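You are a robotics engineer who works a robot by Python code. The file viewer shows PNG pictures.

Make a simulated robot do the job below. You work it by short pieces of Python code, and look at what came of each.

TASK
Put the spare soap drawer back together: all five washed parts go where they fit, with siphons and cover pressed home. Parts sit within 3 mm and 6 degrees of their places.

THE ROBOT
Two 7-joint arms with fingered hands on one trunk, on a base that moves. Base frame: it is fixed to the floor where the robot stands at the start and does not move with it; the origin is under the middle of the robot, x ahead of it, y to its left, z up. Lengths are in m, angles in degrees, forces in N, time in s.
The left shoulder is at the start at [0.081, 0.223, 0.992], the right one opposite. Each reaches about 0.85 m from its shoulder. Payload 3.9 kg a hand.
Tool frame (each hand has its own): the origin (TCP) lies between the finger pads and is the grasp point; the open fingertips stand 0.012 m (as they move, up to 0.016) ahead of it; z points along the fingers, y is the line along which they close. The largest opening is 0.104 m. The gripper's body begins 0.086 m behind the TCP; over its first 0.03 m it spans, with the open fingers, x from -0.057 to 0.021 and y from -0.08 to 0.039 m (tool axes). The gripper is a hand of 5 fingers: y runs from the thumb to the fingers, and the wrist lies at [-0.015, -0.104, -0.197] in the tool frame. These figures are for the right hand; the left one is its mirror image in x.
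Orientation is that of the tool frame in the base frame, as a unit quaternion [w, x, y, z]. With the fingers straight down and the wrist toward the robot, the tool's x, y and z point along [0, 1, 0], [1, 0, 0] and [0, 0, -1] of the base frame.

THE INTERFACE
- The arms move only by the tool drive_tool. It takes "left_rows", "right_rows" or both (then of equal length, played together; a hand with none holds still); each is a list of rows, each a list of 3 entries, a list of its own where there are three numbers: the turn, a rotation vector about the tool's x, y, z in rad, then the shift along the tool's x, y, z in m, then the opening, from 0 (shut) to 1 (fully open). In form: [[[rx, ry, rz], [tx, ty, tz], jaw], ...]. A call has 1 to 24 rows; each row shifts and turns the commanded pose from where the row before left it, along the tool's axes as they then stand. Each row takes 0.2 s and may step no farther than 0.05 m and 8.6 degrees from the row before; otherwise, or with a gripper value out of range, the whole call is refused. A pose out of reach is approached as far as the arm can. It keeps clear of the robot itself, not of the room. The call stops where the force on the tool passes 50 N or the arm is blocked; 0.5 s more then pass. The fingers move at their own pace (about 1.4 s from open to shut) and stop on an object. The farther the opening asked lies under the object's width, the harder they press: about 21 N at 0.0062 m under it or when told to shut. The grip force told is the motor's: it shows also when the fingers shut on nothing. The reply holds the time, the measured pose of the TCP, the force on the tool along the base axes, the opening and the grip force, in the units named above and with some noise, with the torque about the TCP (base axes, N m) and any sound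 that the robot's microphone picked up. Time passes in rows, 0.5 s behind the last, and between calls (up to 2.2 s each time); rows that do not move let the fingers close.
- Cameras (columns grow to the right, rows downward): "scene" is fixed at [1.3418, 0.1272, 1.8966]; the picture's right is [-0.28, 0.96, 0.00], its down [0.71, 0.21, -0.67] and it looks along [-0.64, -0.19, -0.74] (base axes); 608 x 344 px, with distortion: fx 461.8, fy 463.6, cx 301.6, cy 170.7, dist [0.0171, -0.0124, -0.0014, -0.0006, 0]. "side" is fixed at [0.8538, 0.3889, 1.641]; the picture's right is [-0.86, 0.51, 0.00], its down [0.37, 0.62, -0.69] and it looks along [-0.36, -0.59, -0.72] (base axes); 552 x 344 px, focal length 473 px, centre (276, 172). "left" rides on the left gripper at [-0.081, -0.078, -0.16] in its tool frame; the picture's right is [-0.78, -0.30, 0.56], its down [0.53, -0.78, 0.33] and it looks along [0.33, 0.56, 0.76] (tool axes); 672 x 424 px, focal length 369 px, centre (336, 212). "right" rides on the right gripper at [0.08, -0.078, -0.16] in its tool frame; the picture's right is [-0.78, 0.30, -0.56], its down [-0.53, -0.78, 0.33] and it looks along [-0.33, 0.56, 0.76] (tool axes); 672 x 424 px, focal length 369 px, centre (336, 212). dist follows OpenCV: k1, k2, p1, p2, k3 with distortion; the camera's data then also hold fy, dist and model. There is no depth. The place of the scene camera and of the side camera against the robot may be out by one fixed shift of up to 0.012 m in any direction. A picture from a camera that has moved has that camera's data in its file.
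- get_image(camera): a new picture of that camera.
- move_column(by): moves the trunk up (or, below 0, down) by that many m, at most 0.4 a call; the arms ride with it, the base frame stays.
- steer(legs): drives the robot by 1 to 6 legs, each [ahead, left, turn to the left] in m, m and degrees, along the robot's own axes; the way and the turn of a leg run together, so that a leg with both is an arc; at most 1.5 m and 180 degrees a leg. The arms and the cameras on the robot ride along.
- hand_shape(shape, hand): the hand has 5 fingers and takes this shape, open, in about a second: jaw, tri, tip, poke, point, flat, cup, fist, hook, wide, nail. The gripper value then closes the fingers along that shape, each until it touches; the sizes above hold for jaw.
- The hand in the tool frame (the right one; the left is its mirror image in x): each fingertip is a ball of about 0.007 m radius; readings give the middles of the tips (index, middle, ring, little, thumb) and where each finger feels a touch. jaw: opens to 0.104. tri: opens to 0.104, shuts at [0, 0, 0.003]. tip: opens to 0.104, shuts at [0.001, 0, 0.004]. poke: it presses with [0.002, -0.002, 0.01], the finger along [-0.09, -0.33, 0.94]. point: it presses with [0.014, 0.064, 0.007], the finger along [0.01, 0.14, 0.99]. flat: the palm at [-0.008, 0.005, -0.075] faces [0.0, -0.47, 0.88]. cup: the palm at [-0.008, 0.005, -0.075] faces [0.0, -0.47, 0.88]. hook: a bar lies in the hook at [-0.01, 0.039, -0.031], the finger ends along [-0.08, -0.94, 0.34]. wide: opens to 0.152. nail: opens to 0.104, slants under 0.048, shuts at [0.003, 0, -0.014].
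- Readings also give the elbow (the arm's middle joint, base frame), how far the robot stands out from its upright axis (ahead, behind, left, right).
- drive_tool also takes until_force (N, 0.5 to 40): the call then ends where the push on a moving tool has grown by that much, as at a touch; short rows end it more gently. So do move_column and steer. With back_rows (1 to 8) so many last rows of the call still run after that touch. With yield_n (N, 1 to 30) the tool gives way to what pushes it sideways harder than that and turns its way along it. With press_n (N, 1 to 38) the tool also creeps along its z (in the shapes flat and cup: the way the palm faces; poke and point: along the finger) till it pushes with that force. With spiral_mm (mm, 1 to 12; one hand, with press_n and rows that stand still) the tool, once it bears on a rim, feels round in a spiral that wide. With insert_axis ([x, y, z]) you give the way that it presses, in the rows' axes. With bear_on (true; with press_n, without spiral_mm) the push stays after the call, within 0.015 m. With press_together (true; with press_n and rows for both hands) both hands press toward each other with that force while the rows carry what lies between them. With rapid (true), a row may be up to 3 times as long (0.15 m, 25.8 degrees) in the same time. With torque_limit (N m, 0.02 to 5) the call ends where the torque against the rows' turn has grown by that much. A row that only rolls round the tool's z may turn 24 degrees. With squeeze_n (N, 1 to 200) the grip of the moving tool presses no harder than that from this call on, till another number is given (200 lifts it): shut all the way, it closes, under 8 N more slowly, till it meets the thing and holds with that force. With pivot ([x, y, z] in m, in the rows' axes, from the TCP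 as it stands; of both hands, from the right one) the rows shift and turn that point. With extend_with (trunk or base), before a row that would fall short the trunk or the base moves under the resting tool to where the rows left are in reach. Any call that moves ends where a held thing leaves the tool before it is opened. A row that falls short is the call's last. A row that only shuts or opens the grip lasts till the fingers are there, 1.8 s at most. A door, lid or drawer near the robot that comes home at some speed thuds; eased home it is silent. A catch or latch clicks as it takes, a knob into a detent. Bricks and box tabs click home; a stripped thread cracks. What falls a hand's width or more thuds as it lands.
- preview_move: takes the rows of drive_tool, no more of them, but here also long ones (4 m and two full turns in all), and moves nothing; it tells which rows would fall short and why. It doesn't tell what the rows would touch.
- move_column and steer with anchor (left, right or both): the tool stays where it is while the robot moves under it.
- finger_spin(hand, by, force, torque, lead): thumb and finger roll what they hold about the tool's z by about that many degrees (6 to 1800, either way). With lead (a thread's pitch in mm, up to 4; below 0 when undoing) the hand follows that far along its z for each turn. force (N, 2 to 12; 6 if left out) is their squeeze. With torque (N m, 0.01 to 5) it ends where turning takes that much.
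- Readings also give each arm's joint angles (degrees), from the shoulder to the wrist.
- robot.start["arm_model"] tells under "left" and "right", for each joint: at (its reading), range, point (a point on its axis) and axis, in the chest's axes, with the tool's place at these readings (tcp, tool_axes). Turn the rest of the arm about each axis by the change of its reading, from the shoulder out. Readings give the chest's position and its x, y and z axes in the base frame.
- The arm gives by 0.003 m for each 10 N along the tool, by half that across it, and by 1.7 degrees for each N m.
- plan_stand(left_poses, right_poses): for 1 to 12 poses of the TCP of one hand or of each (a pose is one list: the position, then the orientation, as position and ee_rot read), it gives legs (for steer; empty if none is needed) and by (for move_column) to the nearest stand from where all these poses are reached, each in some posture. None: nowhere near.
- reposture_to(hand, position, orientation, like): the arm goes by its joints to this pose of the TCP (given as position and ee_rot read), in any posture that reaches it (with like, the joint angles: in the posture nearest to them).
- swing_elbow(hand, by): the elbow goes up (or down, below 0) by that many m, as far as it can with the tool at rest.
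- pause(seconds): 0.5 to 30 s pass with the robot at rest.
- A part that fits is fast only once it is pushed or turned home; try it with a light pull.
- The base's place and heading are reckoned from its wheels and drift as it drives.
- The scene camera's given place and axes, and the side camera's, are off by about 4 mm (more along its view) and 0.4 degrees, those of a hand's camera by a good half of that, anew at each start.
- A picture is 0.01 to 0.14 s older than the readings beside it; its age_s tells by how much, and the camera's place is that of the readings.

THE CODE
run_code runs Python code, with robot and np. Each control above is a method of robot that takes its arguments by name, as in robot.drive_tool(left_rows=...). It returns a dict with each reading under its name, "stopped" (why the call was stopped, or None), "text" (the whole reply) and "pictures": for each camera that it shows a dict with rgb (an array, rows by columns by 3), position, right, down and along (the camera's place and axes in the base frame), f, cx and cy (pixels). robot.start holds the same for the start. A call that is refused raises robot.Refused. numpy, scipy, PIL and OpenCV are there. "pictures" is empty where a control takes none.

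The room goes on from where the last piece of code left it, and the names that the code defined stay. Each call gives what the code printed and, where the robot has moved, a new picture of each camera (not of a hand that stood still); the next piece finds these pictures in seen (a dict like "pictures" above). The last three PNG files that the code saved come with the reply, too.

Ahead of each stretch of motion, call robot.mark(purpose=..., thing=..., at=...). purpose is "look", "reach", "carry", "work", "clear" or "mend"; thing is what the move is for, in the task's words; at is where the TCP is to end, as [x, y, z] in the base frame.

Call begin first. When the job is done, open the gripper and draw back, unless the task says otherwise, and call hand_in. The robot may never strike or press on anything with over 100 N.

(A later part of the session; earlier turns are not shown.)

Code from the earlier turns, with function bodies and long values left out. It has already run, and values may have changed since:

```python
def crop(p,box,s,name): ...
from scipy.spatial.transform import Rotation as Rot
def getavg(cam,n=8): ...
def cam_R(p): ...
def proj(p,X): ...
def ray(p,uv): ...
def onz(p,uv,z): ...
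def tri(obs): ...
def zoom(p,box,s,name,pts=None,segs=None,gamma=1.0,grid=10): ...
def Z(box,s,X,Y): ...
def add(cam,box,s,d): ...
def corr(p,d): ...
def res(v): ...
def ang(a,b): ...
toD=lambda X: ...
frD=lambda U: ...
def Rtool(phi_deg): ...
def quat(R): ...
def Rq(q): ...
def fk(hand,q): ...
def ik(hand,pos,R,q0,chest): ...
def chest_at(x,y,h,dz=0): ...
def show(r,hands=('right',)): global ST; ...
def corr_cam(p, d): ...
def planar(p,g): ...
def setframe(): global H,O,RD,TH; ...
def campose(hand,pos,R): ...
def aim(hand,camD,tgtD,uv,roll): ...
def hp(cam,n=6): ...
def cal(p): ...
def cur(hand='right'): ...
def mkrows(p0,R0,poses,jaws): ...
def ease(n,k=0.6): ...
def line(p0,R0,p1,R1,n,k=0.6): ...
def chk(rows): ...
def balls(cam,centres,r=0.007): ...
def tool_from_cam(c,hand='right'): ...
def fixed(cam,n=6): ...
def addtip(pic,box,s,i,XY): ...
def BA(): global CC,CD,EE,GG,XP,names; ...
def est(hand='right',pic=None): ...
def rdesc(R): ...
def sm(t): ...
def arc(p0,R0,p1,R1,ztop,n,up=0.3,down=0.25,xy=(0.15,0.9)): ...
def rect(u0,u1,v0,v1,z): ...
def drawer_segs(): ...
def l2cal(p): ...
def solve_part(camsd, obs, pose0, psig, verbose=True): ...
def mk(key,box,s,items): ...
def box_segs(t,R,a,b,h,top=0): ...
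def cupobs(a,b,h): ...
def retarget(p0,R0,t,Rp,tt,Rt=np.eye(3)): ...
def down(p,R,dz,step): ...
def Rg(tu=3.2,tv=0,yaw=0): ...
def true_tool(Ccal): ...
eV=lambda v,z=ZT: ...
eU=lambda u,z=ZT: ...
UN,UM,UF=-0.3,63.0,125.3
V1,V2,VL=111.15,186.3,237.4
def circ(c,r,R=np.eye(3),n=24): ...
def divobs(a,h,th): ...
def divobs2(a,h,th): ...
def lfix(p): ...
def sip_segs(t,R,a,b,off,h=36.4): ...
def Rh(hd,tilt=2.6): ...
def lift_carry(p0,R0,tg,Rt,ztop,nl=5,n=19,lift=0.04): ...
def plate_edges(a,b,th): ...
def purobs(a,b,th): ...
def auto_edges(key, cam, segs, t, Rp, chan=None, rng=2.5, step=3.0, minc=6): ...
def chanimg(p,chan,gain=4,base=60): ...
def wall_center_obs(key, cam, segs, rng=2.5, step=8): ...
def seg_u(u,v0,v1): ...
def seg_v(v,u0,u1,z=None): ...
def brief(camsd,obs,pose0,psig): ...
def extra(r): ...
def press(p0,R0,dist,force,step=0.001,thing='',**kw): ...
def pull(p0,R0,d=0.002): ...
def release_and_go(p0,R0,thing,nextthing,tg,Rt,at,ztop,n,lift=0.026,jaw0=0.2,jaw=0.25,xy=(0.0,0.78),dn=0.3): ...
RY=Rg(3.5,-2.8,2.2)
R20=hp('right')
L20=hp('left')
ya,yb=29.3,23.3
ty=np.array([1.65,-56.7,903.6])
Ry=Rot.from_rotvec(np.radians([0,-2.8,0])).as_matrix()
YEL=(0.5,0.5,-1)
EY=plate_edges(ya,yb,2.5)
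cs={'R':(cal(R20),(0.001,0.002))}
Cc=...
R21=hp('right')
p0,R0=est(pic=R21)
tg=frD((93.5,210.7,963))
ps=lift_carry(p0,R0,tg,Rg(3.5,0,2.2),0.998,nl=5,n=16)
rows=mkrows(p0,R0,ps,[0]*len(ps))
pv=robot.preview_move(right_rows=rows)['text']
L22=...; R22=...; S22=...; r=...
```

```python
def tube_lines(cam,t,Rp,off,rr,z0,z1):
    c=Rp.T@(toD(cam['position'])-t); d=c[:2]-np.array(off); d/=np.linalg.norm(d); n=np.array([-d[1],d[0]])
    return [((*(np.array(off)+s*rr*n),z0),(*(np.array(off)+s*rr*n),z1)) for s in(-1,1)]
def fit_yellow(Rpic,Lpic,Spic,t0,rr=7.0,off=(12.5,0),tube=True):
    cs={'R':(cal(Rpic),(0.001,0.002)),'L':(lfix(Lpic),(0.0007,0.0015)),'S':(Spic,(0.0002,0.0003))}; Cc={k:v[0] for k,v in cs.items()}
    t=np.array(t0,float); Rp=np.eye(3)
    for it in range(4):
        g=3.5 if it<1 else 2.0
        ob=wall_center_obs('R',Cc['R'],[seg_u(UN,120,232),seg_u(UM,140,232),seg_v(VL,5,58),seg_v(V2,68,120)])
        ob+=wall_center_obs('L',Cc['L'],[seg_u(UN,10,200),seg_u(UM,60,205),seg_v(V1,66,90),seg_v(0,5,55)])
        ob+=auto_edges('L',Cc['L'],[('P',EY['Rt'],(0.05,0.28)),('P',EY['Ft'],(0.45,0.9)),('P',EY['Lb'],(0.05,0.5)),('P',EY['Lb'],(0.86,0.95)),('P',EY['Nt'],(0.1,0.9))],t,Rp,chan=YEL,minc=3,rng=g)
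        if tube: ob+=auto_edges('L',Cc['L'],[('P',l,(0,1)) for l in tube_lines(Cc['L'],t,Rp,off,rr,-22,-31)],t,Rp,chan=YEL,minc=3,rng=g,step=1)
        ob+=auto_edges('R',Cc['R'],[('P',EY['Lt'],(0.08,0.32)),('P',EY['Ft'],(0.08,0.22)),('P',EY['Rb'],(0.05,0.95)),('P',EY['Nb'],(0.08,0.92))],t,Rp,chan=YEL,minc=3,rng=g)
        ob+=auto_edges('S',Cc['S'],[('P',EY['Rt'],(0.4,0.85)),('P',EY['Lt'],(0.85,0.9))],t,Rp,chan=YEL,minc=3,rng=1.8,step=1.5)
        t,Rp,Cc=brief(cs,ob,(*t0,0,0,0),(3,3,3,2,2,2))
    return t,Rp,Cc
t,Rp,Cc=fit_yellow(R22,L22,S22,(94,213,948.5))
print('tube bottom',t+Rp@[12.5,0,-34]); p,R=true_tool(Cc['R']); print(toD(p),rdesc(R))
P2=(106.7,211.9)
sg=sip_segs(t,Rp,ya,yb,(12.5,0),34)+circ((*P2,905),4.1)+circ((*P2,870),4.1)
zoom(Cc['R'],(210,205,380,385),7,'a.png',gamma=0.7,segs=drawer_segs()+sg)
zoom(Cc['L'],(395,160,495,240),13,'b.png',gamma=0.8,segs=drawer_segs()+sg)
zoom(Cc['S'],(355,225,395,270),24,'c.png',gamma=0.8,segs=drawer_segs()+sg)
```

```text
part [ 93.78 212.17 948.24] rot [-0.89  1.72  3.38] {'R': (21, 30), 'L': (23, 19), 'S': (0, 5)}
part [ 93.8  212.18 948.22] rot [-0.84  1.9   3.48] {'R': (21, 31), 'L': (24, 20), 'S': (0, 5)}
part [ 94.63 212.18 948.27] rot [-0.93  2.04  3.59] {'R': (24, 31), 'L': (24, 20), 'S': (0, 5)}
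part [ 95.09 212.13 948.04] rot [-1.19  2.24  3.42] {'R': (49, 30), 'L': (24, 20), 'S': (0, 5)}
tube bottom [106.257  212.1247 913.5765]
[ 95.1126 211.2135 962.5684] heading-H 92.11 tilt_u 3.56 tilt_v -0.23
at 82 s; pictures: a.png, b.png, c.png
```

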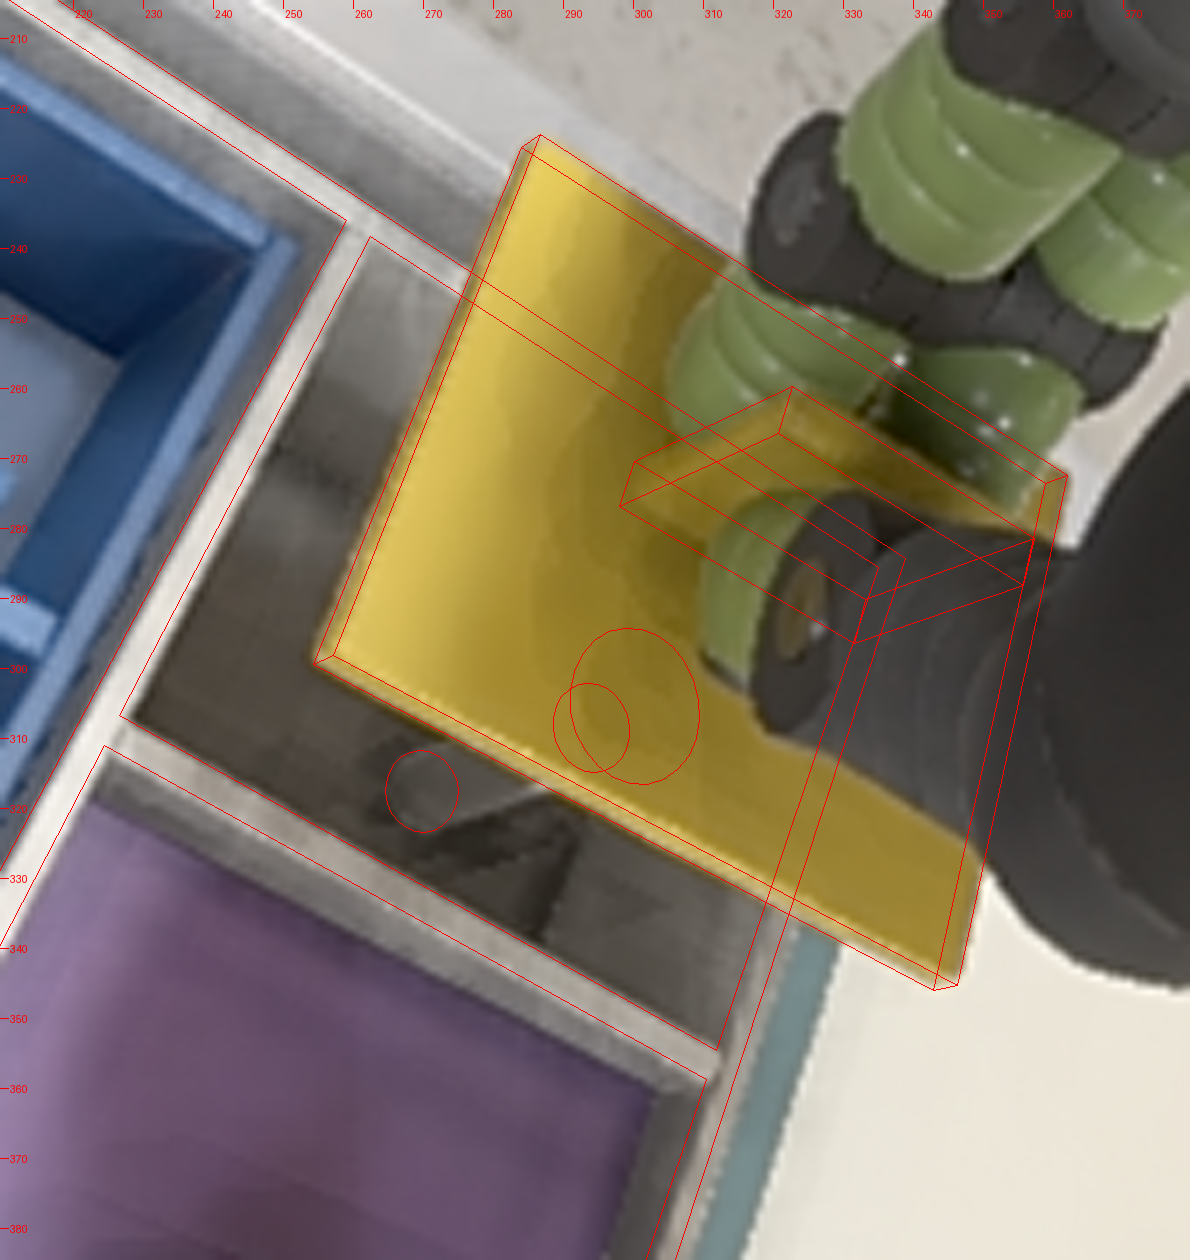

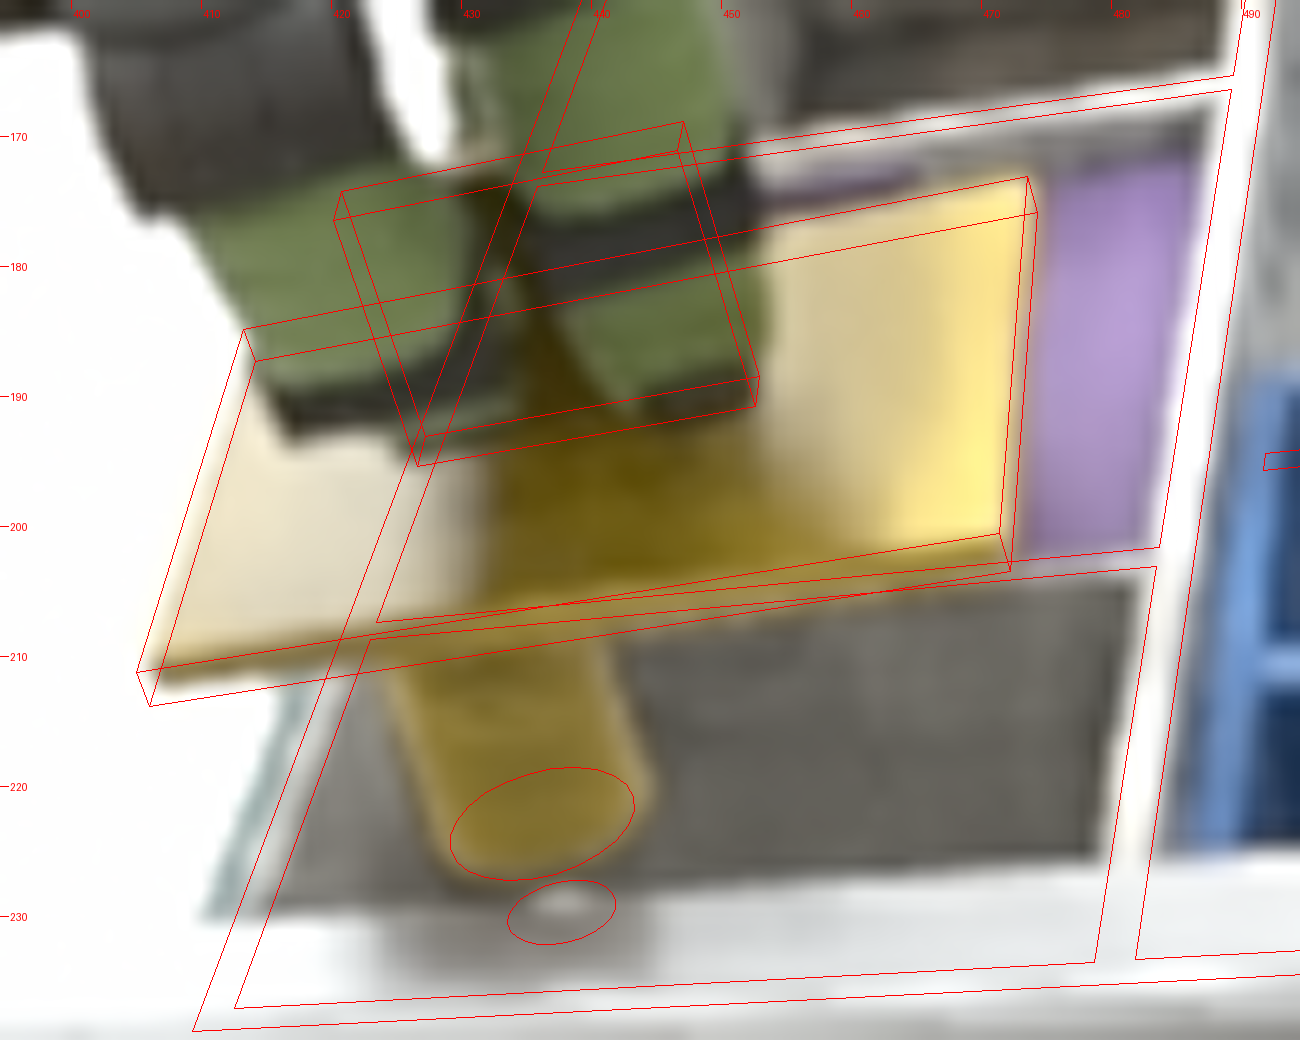

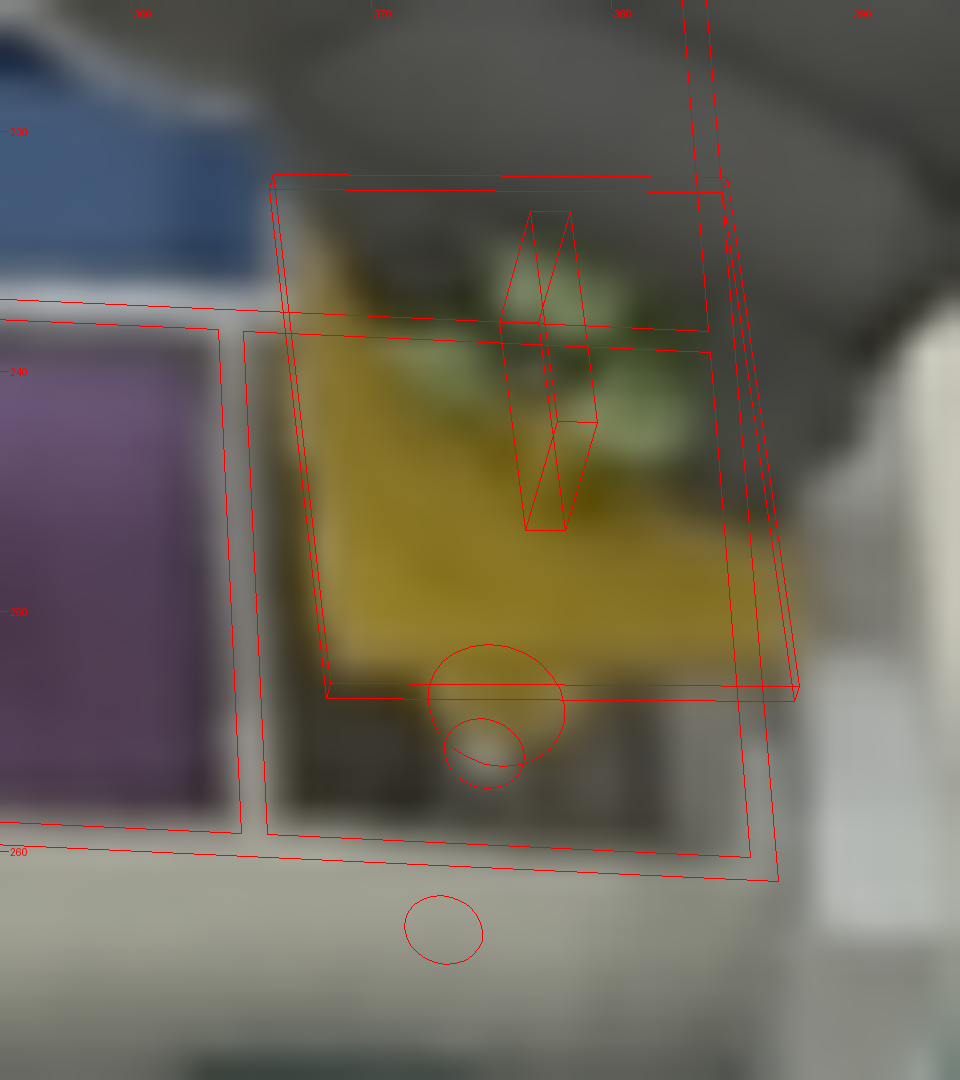

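```python
def fit_yellow(Rpic,Lpic,Spic,t0,Cc0=None,Rp0=np.eye(3),rr=7.7,off=(12.5,0),tube=True,a=29.2,b=23.3,th=2.5,verbose=False):
    EY=plate_edges(a,b,th)
    cs={'R':(cal(Rpic),(0.0015,0.002)),'L':(lfix(Lpic),(0.0007,0.0015)),'S':(Spic,(0.001,0.0003))}; Cc=Cc0 or {k:v[0] for k,v in cs.items()}
    t=np.array(t0,float); Rp=Rp0
    for it in range(3):
        g=2.5
        ob=wall_center_obs('R',Cc['R'],[seg_u(UN,120,232),seg_u(UM,140,232),seg_v(VL,5,58),seg_v(VL,66,72),seg_v(V2,68,120),seg_u(UF,150,180)],rng=3.5)
        ob+=wall_center_obs('L',Cc['L'],[seg_u(UN,10,200),seg_u(UM,60,205),seg_v(V1,66,90),seg_v(0,5,55)])
        ob+=wall_center_obs('S',Cc['S'],[seg_u(UM,10,180),seg_v(V1,70,118),seg_v(V2,70,118),seg_v(0,5,120)],rng=1,step=4)
        ob+=auto_edges('L',Cc['L'],[('P',EY['Rt'],(0.05,0.28)),('P',EY['Lb'],(0.2,0.45)),('P',EY['Nt'],(0.1,0.9))],t,Rp,chan=YEL,minc=3,rng=g,step=2)
        if tube: ob+=auto_edges('L',Cc['L'],[('P',l,(0,1)) for l in tube_lines(Cc['L'],t,Rp,off,rr,-22,-31)],t,Rp,chan=YEL,minc=3,rng=g,step=1)
        ob+=auto_edges('R',Cc['R'],[('P',EY['Lt'],(0.08,0.32)),('P',EY['Ft'],(0.08,0.22)),('P',EY['Ft'],(0.88,0.92)),('P',EY['Rb'],(0.05,0.95)),('P',EY['Nb'],(0.08,0.92))],t,Rp,chan=YEL,minc=3,rng=g)
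        ob+=auto_edges('S',Cc['S'],[('P',EY['Rt'],(0.4,0.85)),('P',EY['Lt'],(0.85,0.9)),('P',EY['Ft'],(0.1,0.15)),('P',EY['Ft'],(0.8,0.9))],t,Rp,chan=YEL,minc=3,rng=1.8,step=1.5)
        if it==2 and verbose: t,Rp,Cc=solve_part(cs,ob,(*t0,0,0,2),(3,3,3,2,2,3))
        else: t,Rp,Cc=solve_part(cs,ob,(*t0,0,0,2),(3,3,3,2,2,3),verbose=False)
    print('part',t.round(2),'rot',np.degrees(Rot.from_matrix(Rp).as_rotvec()).round(2),'tube bottom',(t+Rp@[*off,-34]).round(2))
    return t,Rp,Cc
res_=[fit_yellow(R22,L22,S22,t,Cc,Rp,a=a,b=b,th=th,verbose=(a==29.2 and th==2.5)) for a,b,th in [(29.2,23.3,2.5),(29.0,23.2,2.5),(29.4,23.5,2.5),(29.2,23.3,2.0)]]
t,Rp,Cc=res_[0]
sg=sip_segs(t,Rp,ya,yb,(12.5,0),34)+circ((*P2,905),4.1)+circ((*P2,870),4.1)
zoom(Cc['R'],(210,205,380,385),7,'a.png',gamma=0.7,segs=drawer_segs()+sg)
zoom(Cc['L'],(395,160,495,240),13,'b.png',gamma=0.8,segs=drawer_segs()+sg)
zoom(Cc['S'],(355,225,395,270),24,'c.png',gamma=0.8,segs=drawer_segs()+sg)
```

```text
part [ 94.99 212.04 947.95] rot(u,v,z) [-1.46  2.4   3.49] sd [0.16 0.17 0.3 ] [0.42 0.4  0.27]
  R [0.5 1.9 1.7] [ 0.02 -0.07 -0.23] [[0.0], [0.1], [0.0], [-0.1], [0.1], [-0.1], [-0.1], [0.1], [0.1], [-0.0], [-0.1], [-0.2], [-0.1], [-0.2], [-0.2], [-0.2], [-0.2], [-0.3], [-0.3], [-0.2], [-0.2], [-0.2], [-0.2], [-0.2], [-0.2], [-0.2], [-0.4], [-0.5], [0.1], [0.2], [0.1], [0.1], [0.1], [0.1], [0.1], [0.1], [0.0], [0.1], [0.0], [0.1], [0.0], [-0.0], [-0.1], [-0.1], [-0.1], [0.0], [-0.1], [-0.1], [-0.1], [-0.2], [-0.1], [1.1], [0.9], [1.1], [1.1], [0.0], [0.3], [0.2], [-0.8], [-1.1], [0.3], [0.1], [-0.1], [0.1], [0.1], [-0.1], [0.1], [-0.0], [0.0], [0.1], [0.2], [0.1], [-0.1], [-0.1], [-0.0], [-0.6], [-0.6], [0.1], [0.2], [-0.0], [-0.0], [-0.1], [0.2], [0.5], [0.6], [0.4], [0.3], [0.7]]
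  L [-3.3  0.3 -0.3] [ 0.02 -0.31 -0.09] [[0.2], [0.2], [0.3], [0.3], [0.2], [0.2], [0.1], [0.1], [0.1], [0.0], [0.2], [0.3], [0.1], [0.0], [0.1], [-0.1], [-0.2], [0.0], [0.1], [0.0], [0.2], [0.1], [0.1], [-0.1], [0.1], [0.2], [0.3], [-0.3], [-0.2], [-0.1], [0.2], [-0.9], [-0.9], [-0.6], [-0.6], [-0.7], [0.1], [0.3], [0.3], [-0.2], [-0.3], [-0.3]]
  S [-0.   1.  -0.3] [ 0. -0. -0.] [[0.2], [0.4], [0.4], [-0.2], [-0.3], [-0.2], [-0.1], [-0.1], [-0.2], [-0.3], [-0.1], [-0.0], [0.2], [0.2], [0.1], [-0.1], [-0.1], [0.1], [0.1], [0.0], [-0.2], [-0.4], [-0.2], [-0.6], [0.2], [0.2], [0.2], [-0.0], [-0.1], [0.0], [0.1], [-0.2], [-0.2]]
part [ 94.99 212.04 947.95] rot [-1.46  2.4   3.49] tube bottom [106.05 211.88 913.46]
part [ 94.84 211.94 948.04] rot [-1.34  2.13  3.39] tube bottom [106.07 211.84 913.6 ]
part [ 95.14 212.22 947.85] rot [-1.63  2.58  3.61] tube bottom [106.1  211.98 913.32]
part [ 94.86 211.92 947.85] rot [-1.45  2.34  3.42] tube bottom [105.97 211.76 913.37]
at 82 s; pictures: a.png, b.png, c.png
```

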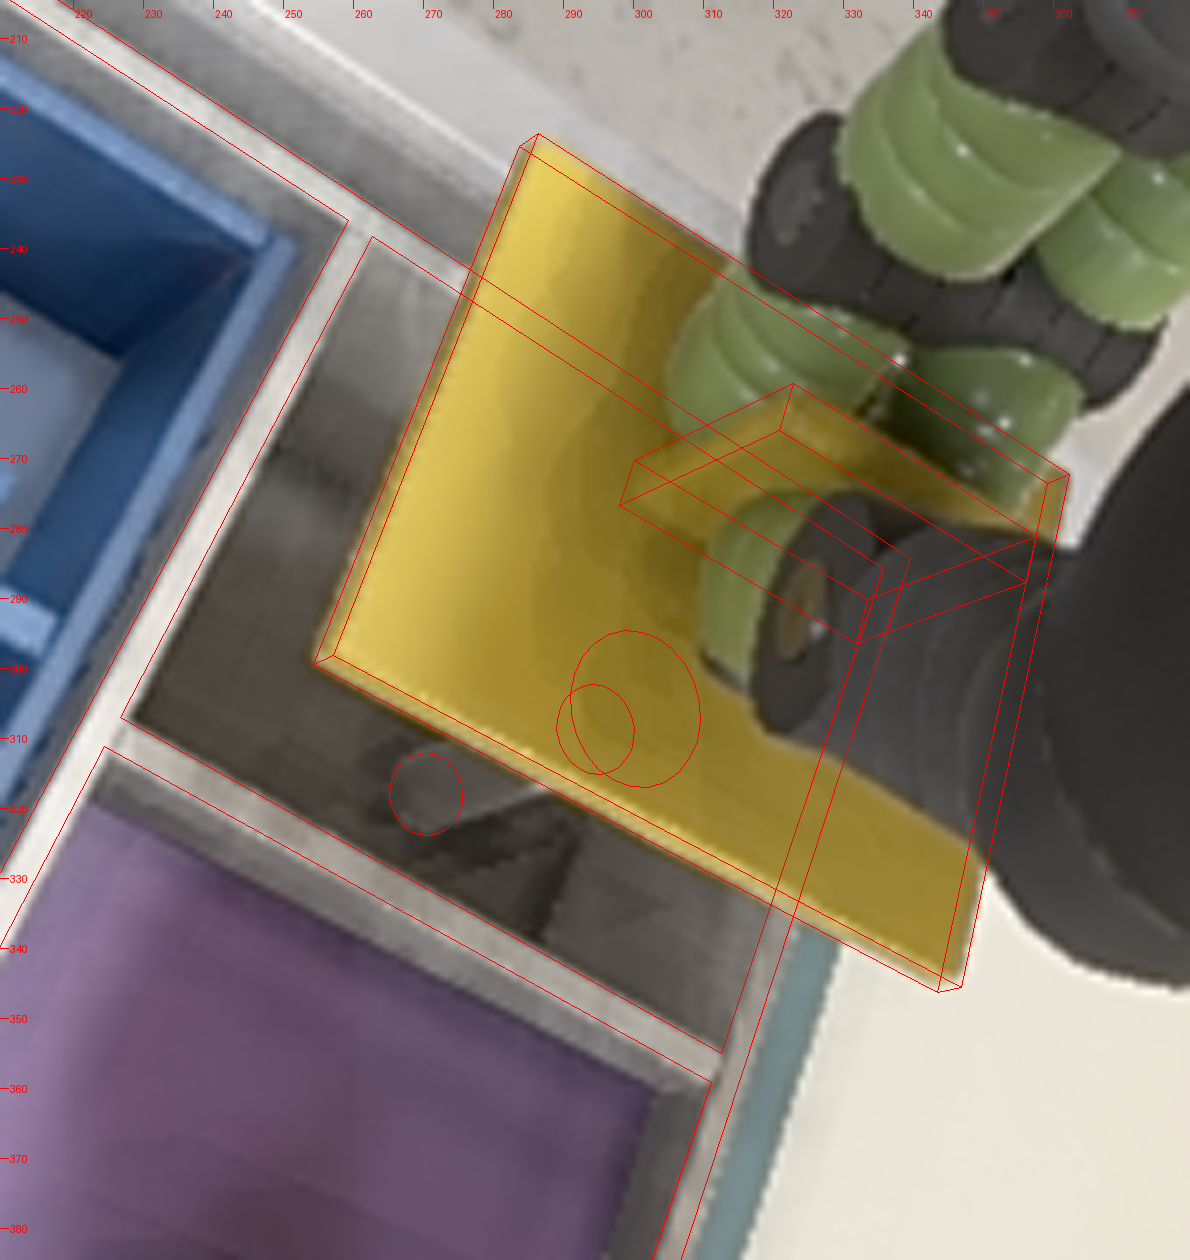

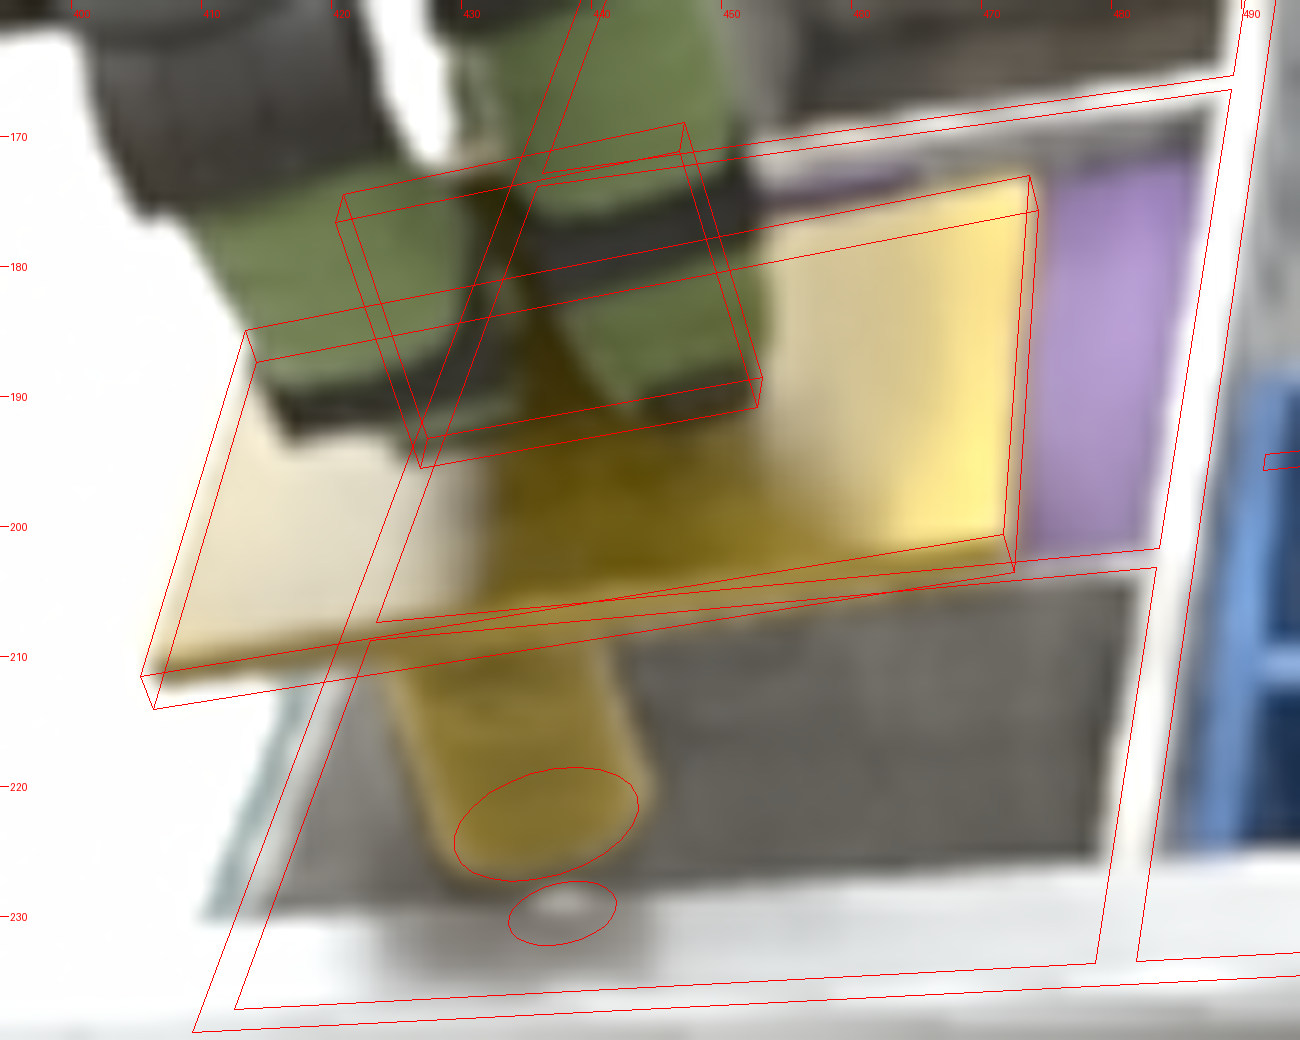

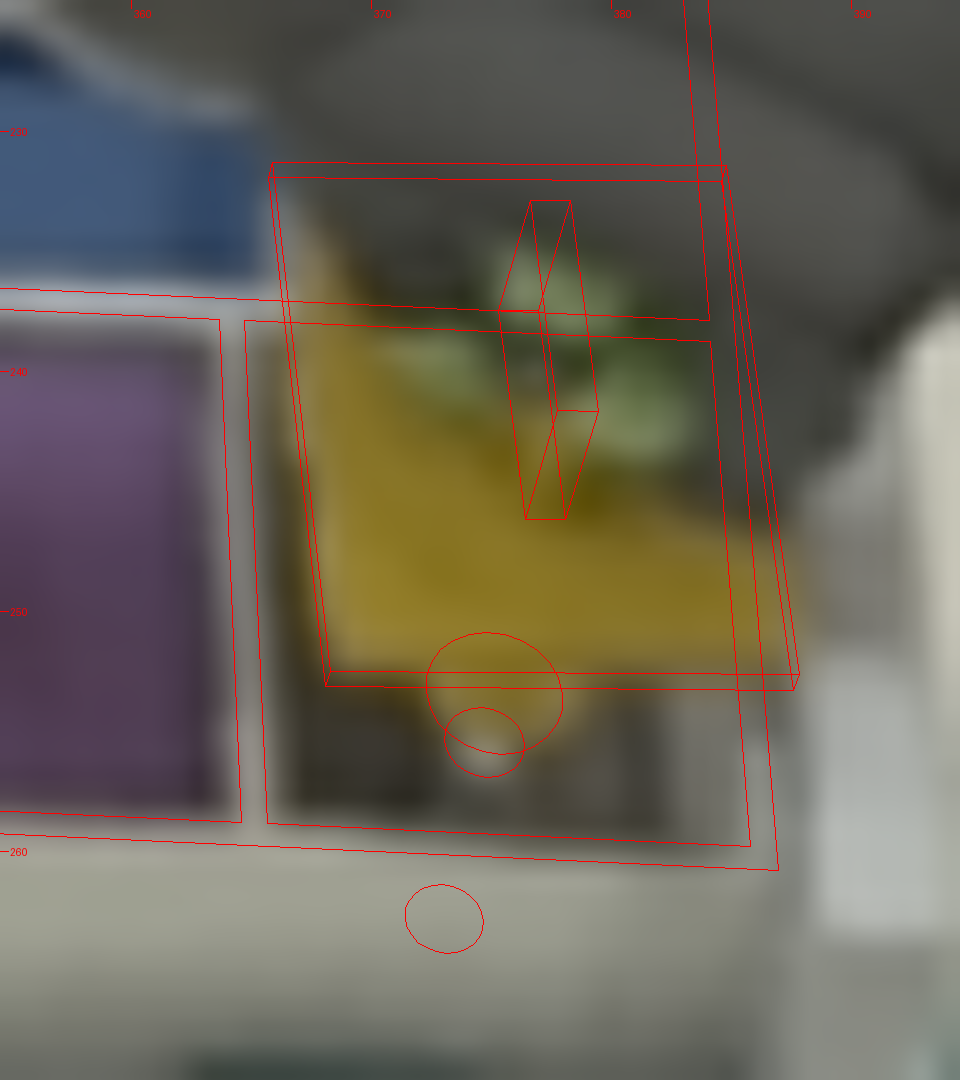

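```python
LCAM=dict(Cc['L']); SCAM=dict(Cc['S'])
Rp=Rot.from_rotvec(np.radians([-1.2,2.0,3.2])).as_matrix(); tb=np.array([106.1,212.2,913.5])
p0,R0=true_tool(Cc['R'])
p1,R1=retarget(p0,R0,tb,Rp,(106.8,212.0,908.0))
ps=line(p0,R0,p1,R1,3,0.3)
rows=mkrows(p0,R0,ps,[0]*len(ps)); print(toD(p1),rdesc(R1))
robot.mark(purpose='carry',thing='yellow siphon',at=[float(x) for x in p1-[0,0,0.033]])
r=robot.drive_tool(right_rows=rows,until_force=3); show(r); extra(r)
R23=hp('right'); L23=hp('left'); S23=dict(SCAM,rgb=fixed('scene')['rgb'])
UF=126.0
t,Rp,Cc=fit_yellow(R23,L23,S23,(94.4,212,942),off=(12.3,0),tube=True)
t,Rp,Cc=fit_yellow(R23,L23,S23,t,Cc,Rp,off=(12.3,0),tube=True)
p,R=true_tool(Cc['R']); print(toD(p),rdesc(R))
sg=sip_segs(t,Rp,ya,yb,(12.3,0),34)+circ((*P2,905),4.1)+circ((*P2,870),4.1)
zoom(Cc['R'],(210,205,380,385),7,'a.png',gamma=0.7,segs=drawer_segs()+sg)
zoom(Cc['L'],(395,160,495,240),13,'b.png',gamma=0.8,segs=sg+[(frD((106.8+s,211.9,905)),frD((106.8+s,211.9,935))) for s in(-7.9,7.9)])
zoom(Cc['S'],(355,225,395,270),24,'c.png',gamma=0.8,segs=drawer_segs()+sg)
```

```text
[ 94.414  210.9428 955.6956] heading-H 89.12 tilt_u 4.80 tilt_v -2.13
t 83.0 stopped None
right pos [ 90.6 209.9 958.5] F [-0.2, 0.7, -0.9] M [0.02, 0.03, 0.02] w 0.0001 grip 21.3 q [99.4, 18.4, -53.7, 91.2, 96.4, -84.2, -16.9]
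[]
part [ 94.05 210.49 943.08] rot [0.   0.63 0.59] tube bottom [105.97 210.62 908.94]
part [ 94.04 210.49 943.1 ] rot [-0.01  0.62  0.6 ] tube bottom [105.97 210.6  908.97]
[ 93.7153 209.3459 957.4579] heading-H 89.33 tilt_u 4.67 tilt_v -1.91
at 83 s; pictures: scene, right, side, a.png, b.png, c.png
```

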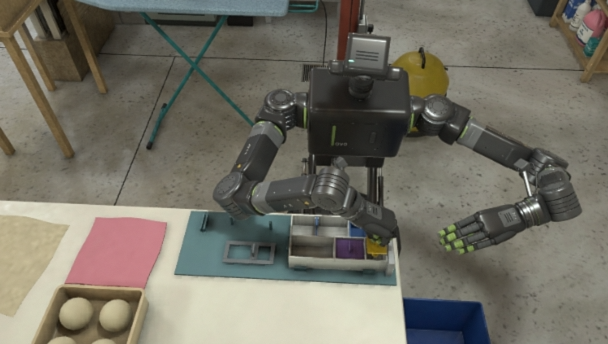

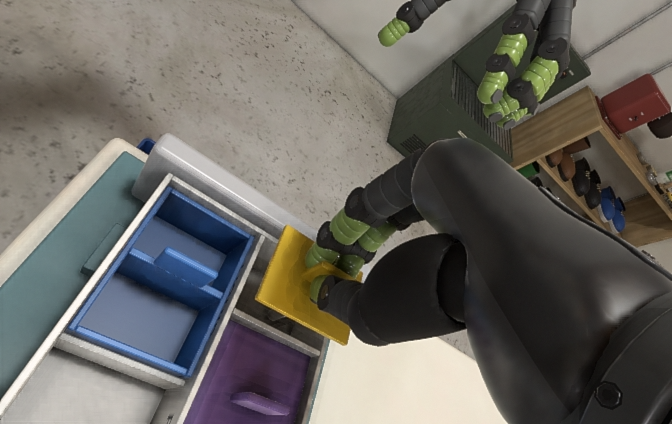

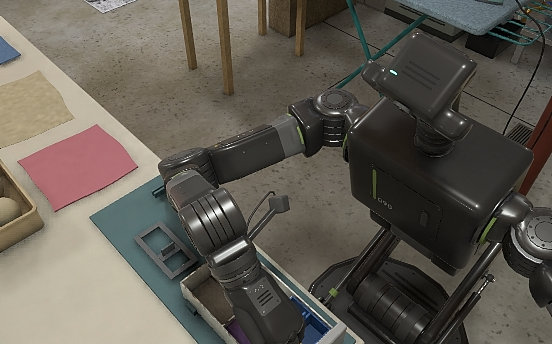

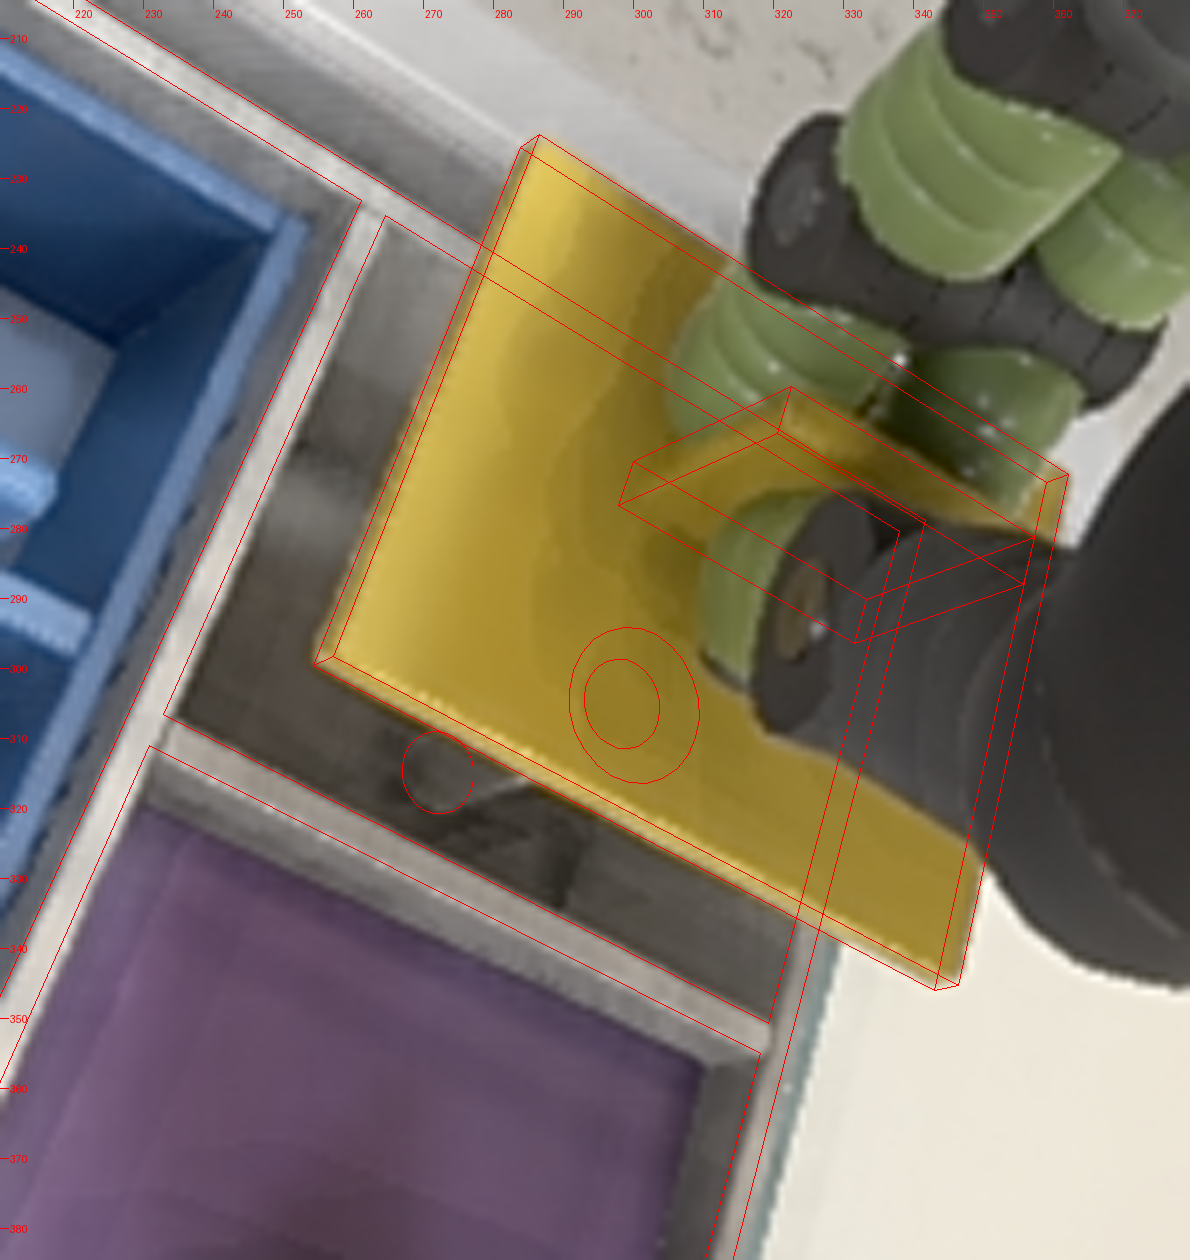

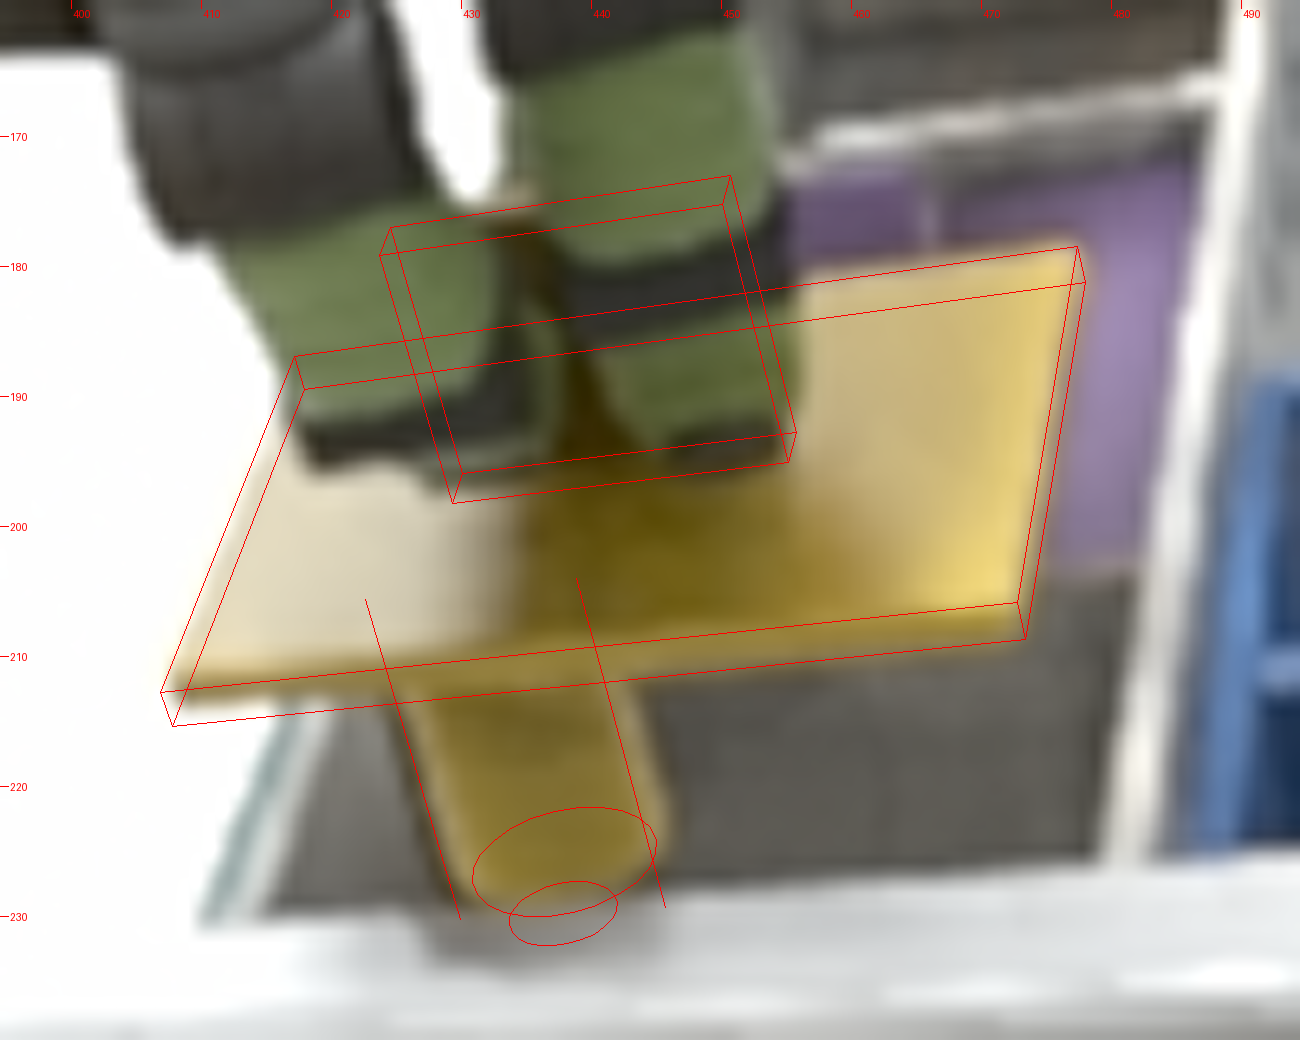

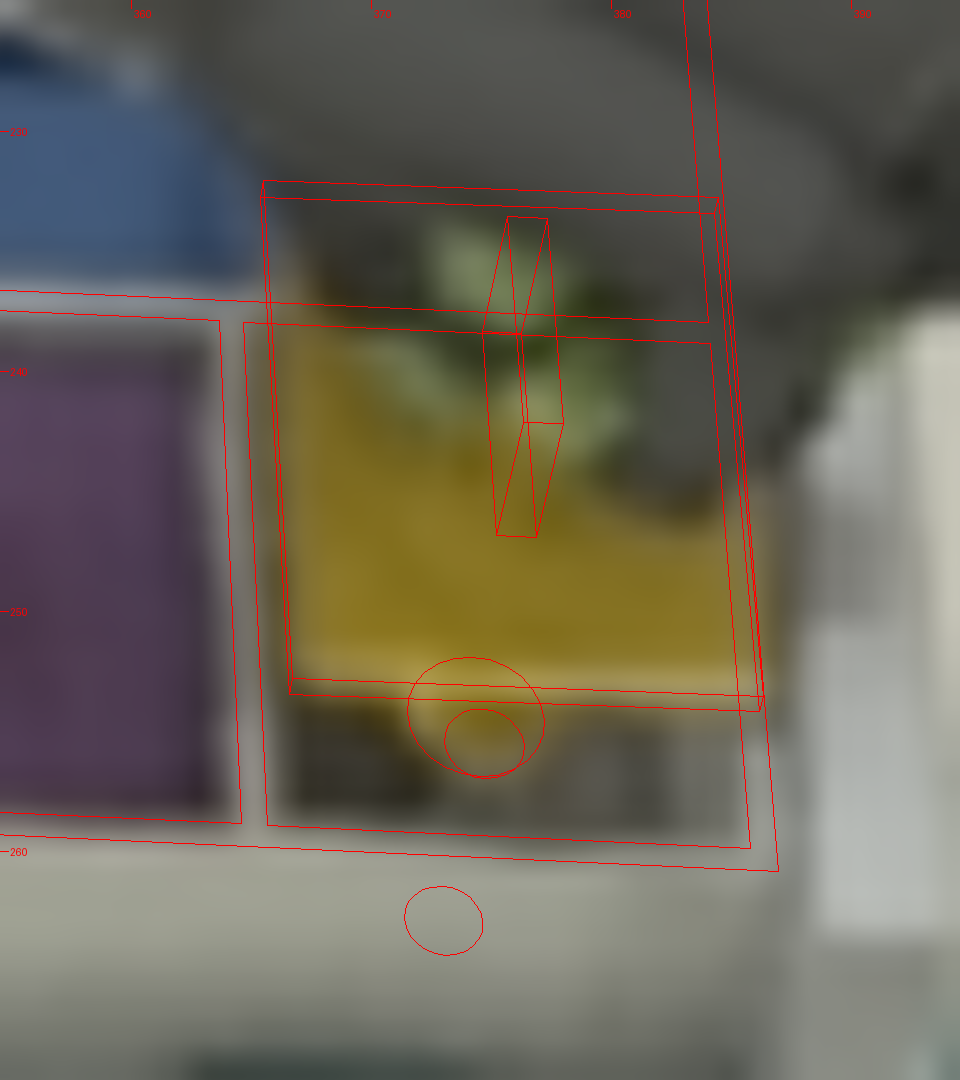

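```python
p0,R0=true_tool(Cc['R']); tb=t+Rp@[12.3,0,-34]; dzp=toD(p0)[2]-t[2]
p1,R1=retarget(p0,R0,tb,Rot.from_rotvec(np.radians([0,0.4,0.4])).as_matrix(),(106.8,211.9,907.8))
ps=[(p1,R1)]+down(p1,R1,0.0075,0.0015)+down(p1-[0,0,0.0075],R1,0.032,0.004)
rows=mkrows(p0,R0,ps,[0]*len(ps))
r=robot.drive_tool(right_rows=rows,until_force=3); show(r); extra(r)
R24=hp('right'); L24=hp('left'); S24=dict(SCAM,rgb=fixed('scene')['rgb']); p0,R0=est(pic=R24); print(toD(p0),rdesc(R0),'plate z',toD(p0)[2]-dzp)
zoom(cal(R24),(195,150,400,400),5,'a.png',gamma=0.7,segs=drawer_segs())
zoom(lfix(L24),(395,150,505,250),11,'c.png',gamma=0.8)
```

```text
t 86.1 stopped stopped in row 13 (right hand): the force on the tool changed by as much as was asked; the commanded pose now lies on the row's line, as far along as the tool got
right pos [ 89.6 214.  929.4] F [0.5, -0.4, 0.0] M [0.0, 0.02, -0.02] w 0.0001 grip 20.9 q [95.8, 19.6, -54.7, 93.8, 93.7, -81.9, -17.3]
['the right forearm leant on something, up to 33 N', 'hardest press of base, trunk or arm so far: 32 N', "stopped in row 13 (right hand): the force on the tool changed by as much as was asked; the commanded pose now lies on the row's line, as far along as the tool got"]
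[ 92.1947 213.8355 928.5687] heading-H 89.32 tilt_u 4.66 tilt_v -2.37 plate z 914.2066634720177
at 86 s; hardest press of base, trunk or arm so far: 32 N; pictures: scene, right, side, a.png, c.png
```

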